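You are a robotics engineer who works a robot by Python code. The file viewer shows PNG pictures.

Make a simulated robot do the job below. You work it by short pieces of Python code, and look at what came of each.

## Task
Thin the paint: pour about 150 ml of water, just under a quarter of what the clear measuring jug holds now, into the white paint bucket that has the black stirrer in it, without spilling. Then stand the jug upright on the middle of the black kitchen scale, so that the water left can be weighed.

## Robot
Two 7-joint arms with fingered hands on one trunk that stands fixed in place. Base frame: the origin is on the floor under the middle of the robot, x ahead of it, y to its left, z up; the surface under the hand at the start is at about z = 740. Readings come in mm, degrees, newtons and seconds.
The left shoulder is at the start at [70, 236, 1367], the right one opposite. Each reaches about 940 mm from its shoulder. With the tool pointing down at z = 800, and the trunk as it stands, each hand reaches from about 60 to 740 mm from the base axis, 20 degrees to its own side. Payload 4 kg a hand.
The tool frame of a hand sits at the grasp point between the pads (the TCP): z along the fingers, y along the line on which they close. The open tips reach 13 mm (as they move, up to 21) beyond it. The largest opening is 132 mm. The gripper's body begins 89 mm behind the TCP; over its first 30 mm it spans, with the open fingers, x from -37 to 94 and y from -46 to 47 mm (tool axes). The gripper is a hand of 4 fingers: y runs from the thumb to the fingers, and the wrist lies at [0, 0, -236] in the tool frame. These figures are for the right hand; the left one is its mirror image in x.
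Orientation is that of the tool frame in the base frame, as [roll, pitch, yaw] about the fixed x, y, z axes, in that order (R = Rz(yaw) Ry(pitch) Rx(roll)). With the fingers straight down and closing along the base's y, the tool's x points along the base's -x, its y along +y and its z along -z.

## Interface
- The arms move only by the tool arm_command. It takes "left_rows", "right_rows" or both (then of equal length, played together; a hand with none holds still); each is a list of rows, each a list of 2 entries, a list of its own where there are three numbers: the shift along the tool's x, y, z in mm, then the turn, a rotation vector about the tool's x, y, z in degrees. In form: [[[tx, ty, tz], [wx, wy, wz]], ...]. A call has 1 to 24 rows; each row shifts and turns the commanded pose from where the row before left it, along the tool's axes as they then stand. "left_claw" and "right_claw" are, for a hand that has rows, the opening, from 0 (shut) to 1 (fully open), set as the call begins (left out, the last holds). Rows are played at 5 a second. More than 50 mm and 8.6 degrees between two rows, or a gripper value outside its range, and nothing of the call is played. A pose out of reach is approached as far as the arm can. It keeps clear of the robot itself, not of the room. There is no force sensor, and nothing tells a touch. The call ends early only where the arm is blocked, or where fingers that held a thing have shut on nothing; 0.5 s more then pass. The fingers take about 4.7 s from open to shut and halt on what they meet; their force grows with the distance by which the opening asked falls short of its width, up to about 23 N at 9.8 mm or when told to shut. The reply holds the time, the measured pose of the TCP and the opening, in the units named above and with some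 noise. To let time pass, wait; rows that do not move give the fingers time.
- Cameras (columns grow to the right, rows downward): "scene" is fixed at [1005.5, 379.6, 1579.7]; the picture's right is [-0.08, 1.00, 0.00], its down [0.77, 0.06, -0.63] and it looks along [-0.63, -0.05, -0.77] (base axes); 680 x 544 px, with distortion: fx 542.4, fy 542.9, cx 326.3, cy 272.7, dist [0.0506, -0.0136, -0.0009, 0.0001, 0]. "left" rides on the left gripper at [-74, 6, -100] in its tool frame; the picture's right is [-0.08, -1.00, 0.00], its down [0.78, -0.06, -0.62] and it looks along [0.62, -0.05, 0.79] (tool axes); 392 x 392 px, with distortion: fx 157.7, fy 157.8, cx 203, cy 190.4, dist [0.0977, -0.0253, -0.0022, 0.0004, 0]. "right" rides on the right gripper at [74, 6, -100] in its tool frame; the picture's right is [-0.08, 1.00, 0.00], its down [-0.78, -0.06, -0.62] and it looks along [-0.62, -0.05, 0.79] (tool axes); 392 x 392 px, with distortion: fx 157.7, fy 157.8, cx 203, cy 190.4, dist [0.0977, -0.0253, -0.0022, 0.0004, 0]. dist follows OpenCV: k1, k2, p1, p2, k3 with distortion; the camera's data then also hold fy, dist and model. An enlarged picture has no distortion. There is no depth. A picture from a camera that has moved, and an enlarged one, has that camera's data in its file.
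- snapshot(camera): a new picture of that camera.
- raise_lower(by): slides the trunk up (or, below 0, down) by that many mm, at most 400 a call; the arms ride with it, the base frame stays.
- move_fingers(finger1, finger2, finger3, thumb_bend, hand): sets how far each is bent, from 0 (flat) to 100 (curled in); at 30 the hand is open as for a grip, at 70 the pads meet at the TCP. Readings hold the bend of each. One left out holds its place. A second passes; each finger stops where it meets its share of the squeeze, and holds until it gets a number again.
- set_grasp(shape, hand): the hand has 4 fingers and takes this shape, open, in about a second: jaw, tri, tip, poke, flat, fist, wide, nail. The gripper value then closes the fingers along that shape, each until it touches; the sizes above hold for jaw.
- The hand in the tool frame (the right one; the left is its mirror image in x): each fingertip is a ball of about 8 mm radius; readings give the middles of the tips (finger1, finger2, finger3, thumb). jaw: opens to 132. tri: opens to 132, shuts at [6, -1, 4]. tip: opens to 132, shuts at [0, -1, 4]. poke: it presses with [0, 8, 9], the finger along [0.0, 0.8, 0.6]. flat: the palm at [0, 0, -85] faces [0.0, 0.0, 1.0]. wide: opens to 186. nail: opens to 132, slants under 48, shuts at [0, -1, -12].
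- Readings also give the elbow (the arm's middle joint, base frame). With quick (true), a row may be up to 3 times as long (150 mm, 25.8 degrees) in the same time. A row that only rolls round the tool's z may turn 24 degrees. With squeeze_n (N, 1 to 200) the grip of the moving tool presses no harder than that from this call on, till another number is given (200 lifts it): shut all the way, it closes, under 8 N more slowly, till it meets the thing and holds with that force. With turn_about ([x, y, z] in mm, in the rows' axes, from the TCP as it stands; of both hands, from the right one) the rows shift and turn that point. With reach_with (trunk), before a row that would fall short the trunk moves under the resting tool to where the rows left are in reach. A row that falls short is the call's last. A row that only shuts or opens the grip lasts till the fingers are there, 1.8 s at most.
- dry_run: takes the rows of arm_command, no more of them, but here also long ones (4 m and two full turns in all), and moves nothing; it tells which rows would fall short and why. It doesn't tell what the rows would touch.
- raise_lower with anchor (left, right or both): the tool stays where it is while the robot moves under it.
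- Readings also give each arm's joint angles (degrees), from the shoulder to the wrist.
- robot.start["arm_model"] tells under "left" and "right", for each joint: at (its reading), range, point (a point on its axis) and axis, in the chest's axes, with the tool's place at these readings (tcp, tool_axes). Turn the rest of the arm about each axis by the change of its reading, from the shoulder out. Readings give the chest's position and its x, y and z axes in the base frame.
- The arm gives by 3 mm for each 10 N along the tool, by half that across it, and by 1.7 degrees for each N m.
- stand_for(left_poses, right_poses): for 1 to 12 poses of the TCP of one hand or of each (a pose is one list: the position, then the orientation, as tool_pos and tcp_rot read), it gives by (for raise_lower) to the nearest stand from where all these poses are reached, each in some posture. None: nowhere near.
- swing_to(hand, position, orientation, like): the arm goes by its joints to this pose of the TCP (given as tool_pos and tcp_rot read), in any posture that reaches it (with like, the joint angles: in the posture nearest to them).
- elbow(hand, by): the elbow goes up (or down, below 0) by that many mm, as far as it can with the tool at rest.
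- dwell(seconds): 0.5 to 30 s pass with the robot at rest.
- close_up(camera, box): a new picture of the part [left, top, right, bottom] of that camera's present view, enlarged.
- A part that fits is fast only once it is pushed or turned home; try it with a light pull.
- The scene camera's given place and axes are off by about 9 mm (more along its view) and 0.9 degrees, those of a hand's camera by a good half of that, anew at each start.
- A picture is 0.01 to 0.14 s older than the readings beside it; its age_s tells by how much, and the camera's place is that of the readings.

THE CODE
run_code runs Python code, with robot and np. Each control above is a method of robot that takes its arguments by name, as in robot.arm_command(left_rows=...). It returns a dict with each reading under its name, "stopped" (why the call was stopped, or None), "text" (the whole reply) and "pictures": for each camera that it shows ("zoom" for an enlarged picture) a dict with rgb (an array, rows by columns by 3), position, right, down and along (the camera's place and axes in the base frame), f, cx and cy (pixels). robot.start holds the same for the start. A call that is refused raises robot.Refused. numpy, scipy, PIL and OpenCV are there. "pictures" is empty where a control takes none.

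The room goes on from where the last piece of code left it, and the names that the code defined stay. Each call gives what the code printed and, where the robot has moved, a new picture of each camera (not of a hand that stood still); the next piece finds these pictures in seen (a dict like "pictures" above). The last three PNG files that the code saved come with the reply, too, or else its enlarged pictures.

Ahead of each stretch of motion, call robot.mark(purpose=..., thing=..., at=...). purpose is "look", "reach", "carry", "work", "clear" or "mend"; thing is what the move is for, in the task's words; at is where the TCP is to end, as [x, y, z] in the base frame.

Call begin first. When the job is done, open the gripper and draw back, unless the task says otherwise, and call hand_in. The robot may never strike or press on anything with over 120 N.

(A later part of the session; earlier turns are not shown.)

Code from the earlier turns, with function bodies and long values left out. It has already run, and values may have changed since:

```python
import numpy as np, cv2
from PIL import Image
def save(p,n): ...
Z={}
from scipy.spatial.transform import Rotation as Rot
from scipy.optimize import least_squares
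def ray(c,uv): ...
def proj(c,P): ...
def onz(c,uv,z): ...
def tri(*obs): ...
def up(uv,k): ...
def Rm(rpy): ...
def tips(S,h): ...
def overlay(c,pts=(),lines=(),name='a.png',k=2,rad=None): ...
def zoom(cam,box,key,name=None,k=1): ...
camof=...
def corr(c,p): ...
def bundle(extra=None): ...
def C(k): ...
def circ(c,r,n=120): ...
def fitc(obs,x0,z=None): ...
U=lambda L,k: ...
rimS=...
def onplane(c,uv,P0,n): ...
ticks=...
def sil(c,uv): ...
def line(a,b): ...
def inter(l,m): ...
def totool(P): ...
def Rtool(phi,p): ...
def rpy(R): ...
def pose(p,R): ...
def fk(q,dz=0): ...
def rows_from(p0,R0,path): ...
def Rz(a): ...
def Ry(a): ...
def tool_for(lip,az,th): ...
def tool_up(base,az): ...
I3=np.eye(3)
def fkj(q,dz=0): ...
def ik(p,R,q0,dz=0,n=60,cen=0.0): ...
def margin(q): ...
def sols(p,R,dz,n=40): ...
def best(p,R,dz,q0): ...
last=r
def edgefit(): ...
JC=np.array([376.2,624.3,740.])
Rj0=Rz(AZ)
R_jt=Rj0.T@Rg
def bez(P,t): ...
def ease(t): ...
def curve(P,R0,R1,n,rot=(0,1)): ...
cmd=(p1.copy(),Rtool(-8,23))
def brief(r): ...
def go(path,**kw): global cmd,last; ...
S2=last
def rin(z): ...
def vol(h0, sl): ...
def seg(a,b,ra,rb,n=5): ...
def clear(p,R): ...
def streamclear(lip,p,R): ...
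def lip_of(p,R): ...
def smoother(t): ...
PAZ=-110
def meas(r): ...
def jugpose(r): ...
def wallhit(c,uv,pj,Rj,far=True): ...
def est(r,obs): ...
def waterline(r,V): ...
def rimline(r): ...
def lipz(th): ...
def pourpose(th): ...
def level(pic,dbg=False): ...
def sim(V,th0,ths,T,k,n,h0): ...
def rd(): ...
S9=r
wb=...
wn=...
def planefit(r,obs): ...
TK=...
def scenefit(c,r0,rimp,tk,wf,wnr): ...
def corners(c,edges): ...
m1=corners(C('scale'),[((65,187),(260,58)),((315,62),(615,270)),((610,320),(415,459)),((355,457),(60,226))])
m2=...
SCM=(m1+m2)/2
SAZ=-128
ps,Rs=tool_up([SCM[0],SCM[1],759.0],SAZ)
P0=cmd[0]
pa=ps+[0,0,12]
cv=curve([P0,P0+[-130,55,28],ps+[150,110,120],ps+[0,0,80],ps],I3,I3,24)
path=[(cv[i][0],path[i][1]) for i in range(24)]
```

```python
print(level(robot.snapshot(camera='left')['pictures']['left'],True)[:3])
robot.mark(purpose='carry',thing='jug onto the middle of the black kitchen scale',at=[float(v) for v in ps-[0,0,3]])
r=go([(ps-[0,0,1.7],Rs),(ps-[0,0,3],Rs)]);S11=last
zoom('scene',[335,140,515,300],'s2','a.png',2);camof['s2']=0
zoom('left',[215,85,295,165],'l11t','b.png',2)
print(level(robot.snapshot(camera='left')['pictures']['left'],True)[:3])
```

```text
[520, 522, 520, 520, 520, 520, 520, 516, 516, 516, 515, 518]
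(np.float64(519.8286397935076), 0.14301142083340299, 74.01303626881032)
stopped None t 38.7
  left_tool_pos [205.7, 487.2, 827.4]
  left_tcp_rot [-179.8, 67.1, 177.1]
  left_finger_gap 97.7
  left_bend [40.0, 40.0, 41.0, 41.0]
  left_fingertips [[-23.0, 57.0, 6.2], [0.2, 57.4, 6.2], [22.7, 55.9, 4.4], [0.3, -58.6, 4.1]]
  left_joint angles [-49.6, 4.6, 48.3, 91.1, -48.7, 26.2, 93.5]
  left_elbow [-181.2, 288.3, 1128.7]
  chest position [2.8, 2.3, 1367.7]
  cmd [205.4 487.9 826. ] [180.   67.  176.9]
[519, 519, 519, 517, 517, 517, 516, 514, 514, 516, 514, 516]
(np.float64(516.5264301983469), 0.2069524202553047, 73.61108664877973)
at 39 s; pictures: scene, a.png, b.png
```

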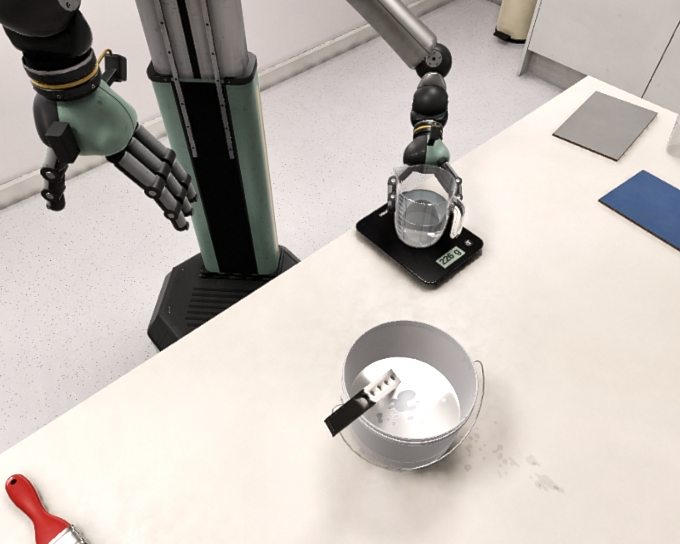

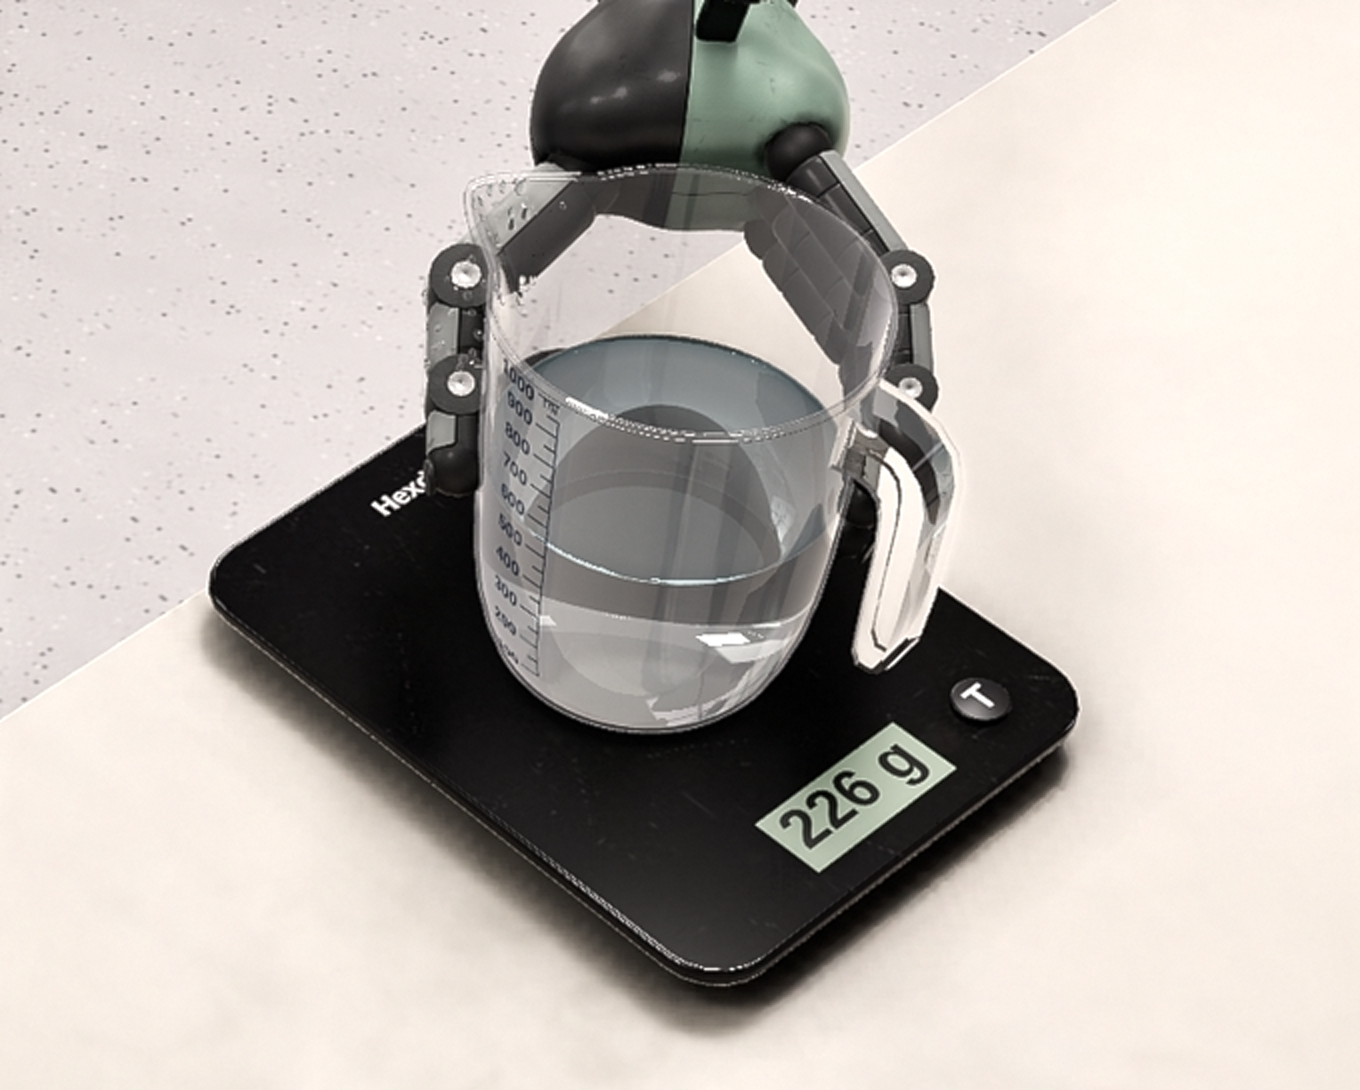

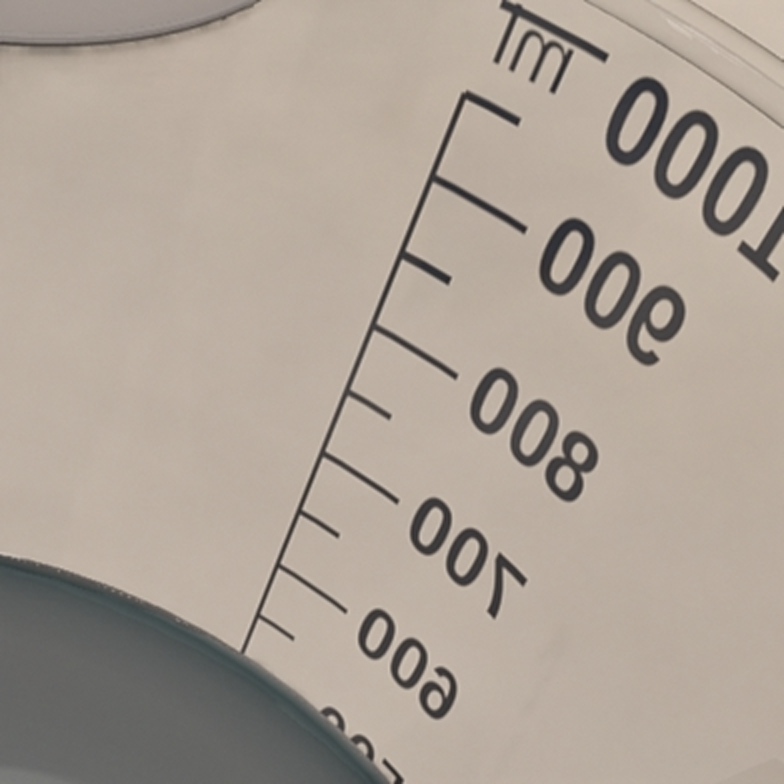

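```python
zoom('scene',[375,158,480,252],'s3','a.png',2);camof['s3']=0
a=cv2.resize(Z['s3']['rgb'][200:480,140:280],None,fx=4,fy=4,interpolation=cv2.INTER_CUBIC);b=cv2.resize(Z['jug2']['rgb'][200:480,125:265],None,fx=4,fy=4,interpolation=cv2.INTER_CUBIC)
Image.fromarray(np.hstack([a,b])).save('b.png')
```

```text
at 39 s; pictures: a.png, b.png
```

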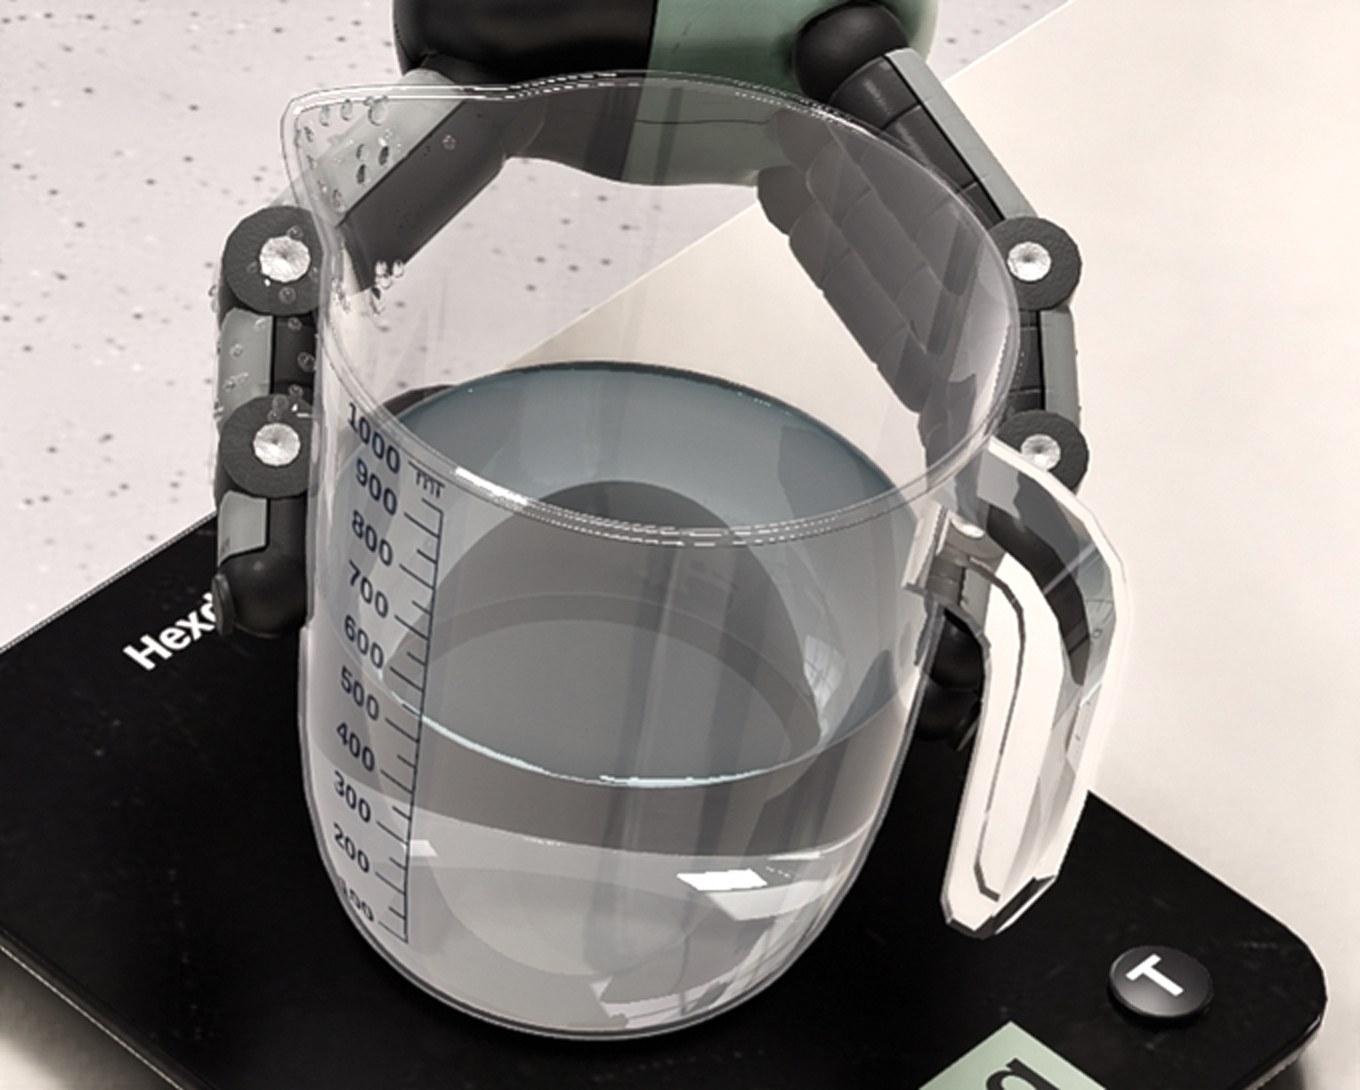

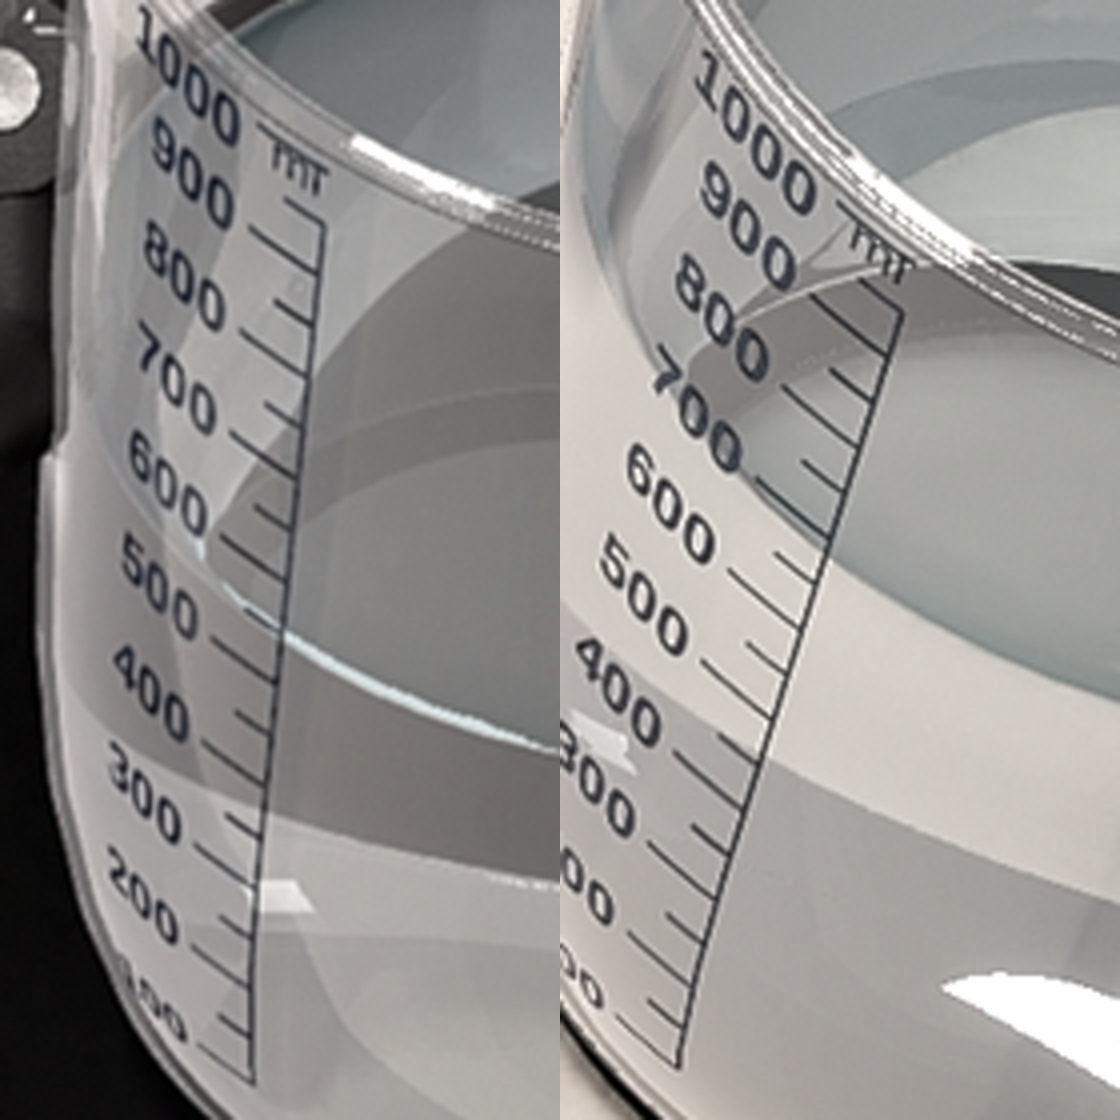

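```python
P0=cmd[0];pe=P0-115*Rs[:,2]+[0,0,45]
path=curve([P0,P0-85*Rs[:,2],P0-110*Rs[:,2],pe],Rs,Rs,10)
d=robot.dry_run(left_rows=rows_from(*cmd,path))['text'];print(d);assert d.startswith('every row')
robot.mark(purpose='clear',thing='clear measuring jug',at=[float(v) for v in pe])
r=go([cmd],left_claw=1.0)
assert r['left_finger_gap']>125
r=go(path);S12=last
zoom('scene',[335,140,515,300],'s4','a.png',2);camof['s4']=0
zoom('scene',[310,300,600,532],'s5','b.png',2);camof['s5']=0
```

```text
every row is in reach
left fingertips at the last pose, as now bent (base frame): [[117.0, 549.0, 936.0], [108.0, 549.0, 914.0], [98.0, 549.0, 894.0], [100.0, 434.0, 915.0]]
stopped None t 40.3
  left_tool_pos [204.9, 486.9, 827.2]
  left_tcp_rot [-179.6, 67.1, 177.4]
  left_finger_gap 131.9
  left_bend [30.0, 30.0, 29.0, 30.0]
  left_fingertips [[-22.9, 73.6, 5.3], [0.0, 73.7, 5.2], [23.3, 74.5, 5.7], [-0.1, -75.7, 4.0]]
  left_joint angles [-49.5, 4.7, 48.3, 90.9, -48.7, 26.2, 93.5]
  left_elbow [-181.4, 287.7, 1125.7]
  chest position [1.8, 2.7, 1367.0]
  cmd [205.4 487.9 826. ] [180.   67.  176.9]
stopped None t 42.8
  left_tool_pos [99.5, 492.3, 916.9]
  left_tcp_rot [-179.6, 67.1, 177.4]
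  left_finger_gap 131.5
  left_bend [30.0, 30.0, 30.0, 30.0]
  left_fingertips [[-22.9, 73.6, 5.3], [0.0, 73.7, 5.2], [23.3, 74.5, 5.7], [0.4, -75.7, 3.4]]
  left_joint angles [-58.8, -3.0, 65.7, 98.6, -65.9, 32.4, 92.9]
  left_elbow [-219.8, 247.4, 1176.2]
  chest position [1.3, 2.7, 1366.5]
  cmd [ 99.7 493.5 915.9] [180.   67.  176.9]
at 43 s; pictures: scene, left, a.png, b.png
```

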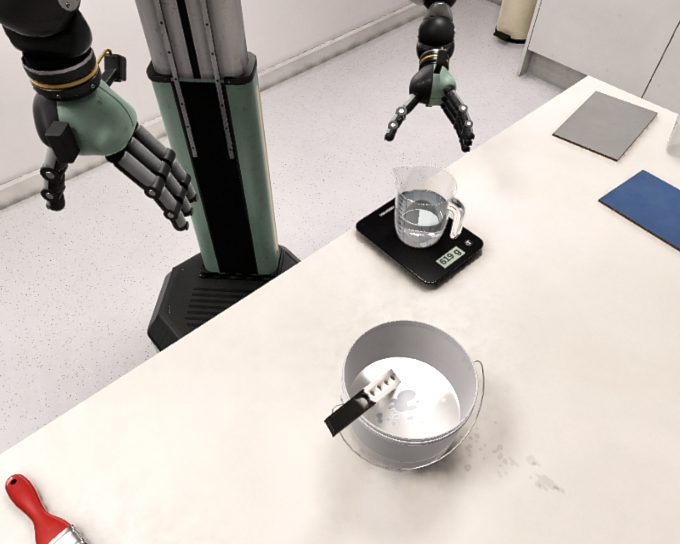

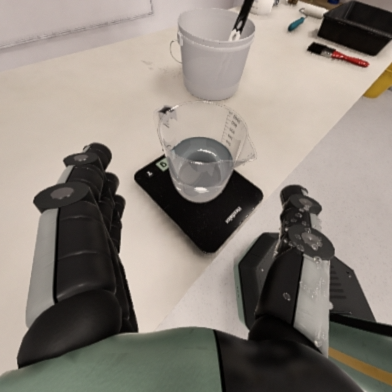

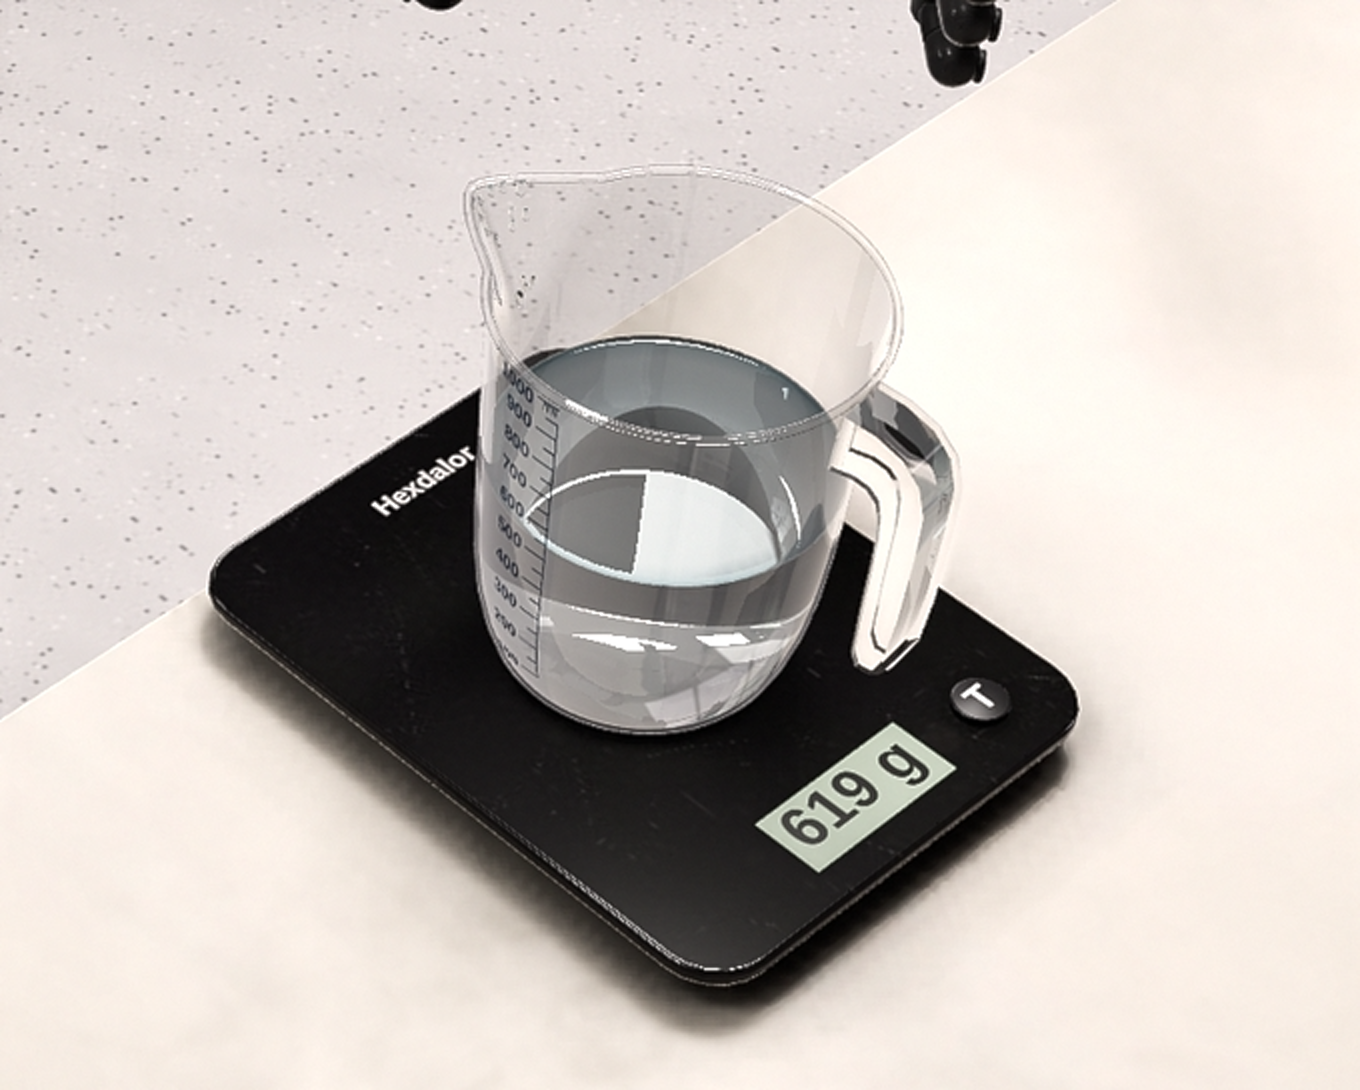

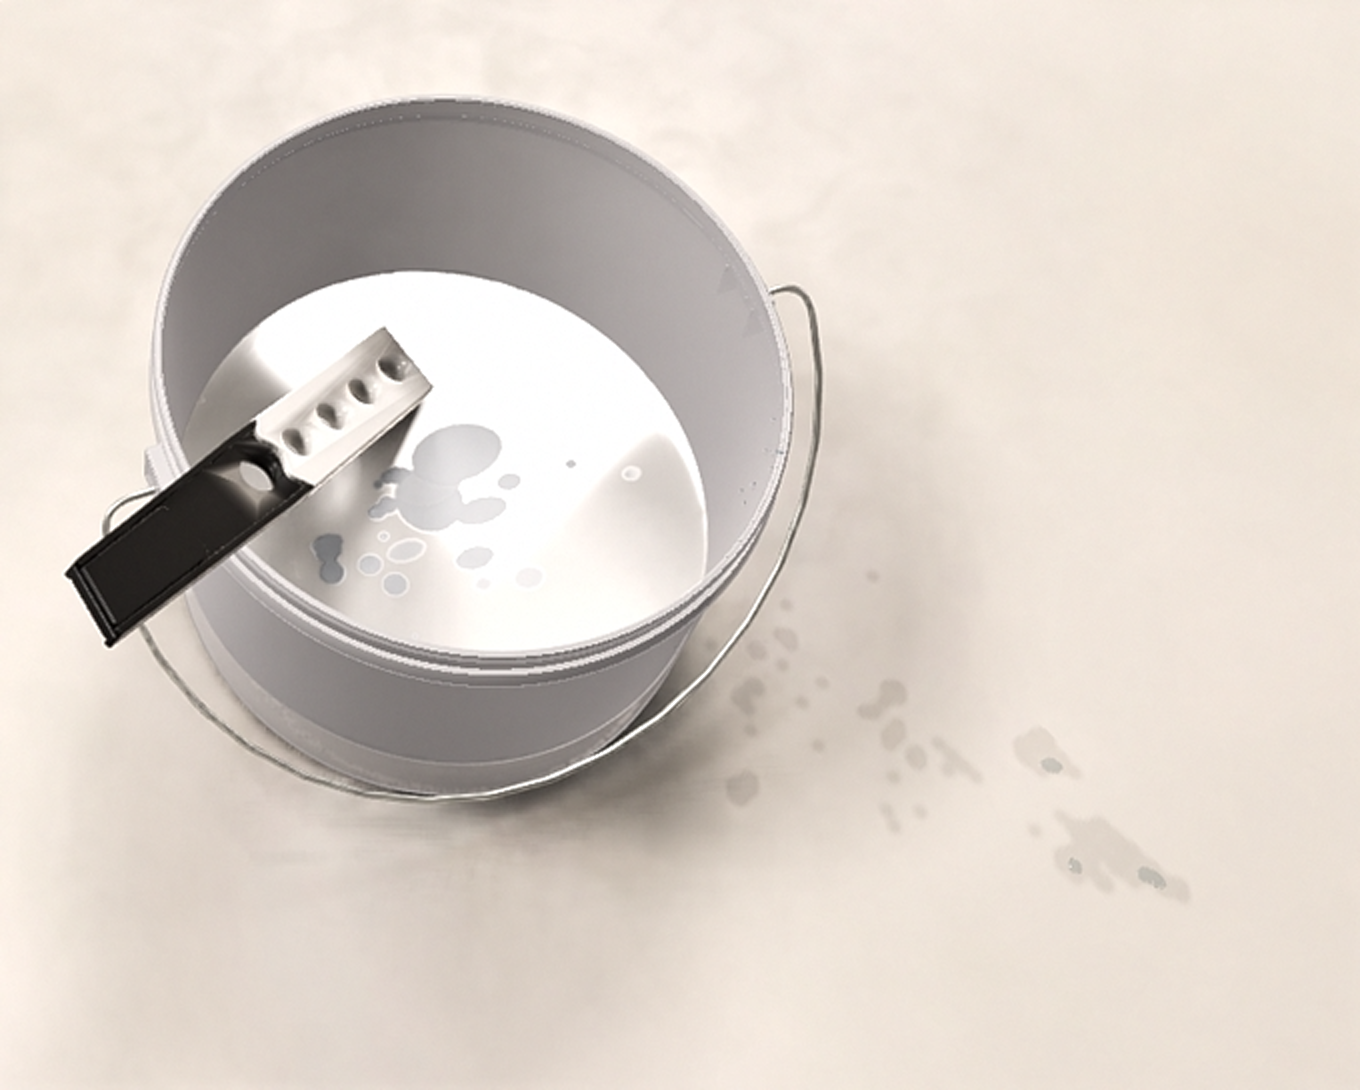

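Request:
hand_in()

```text
Handed in.
```

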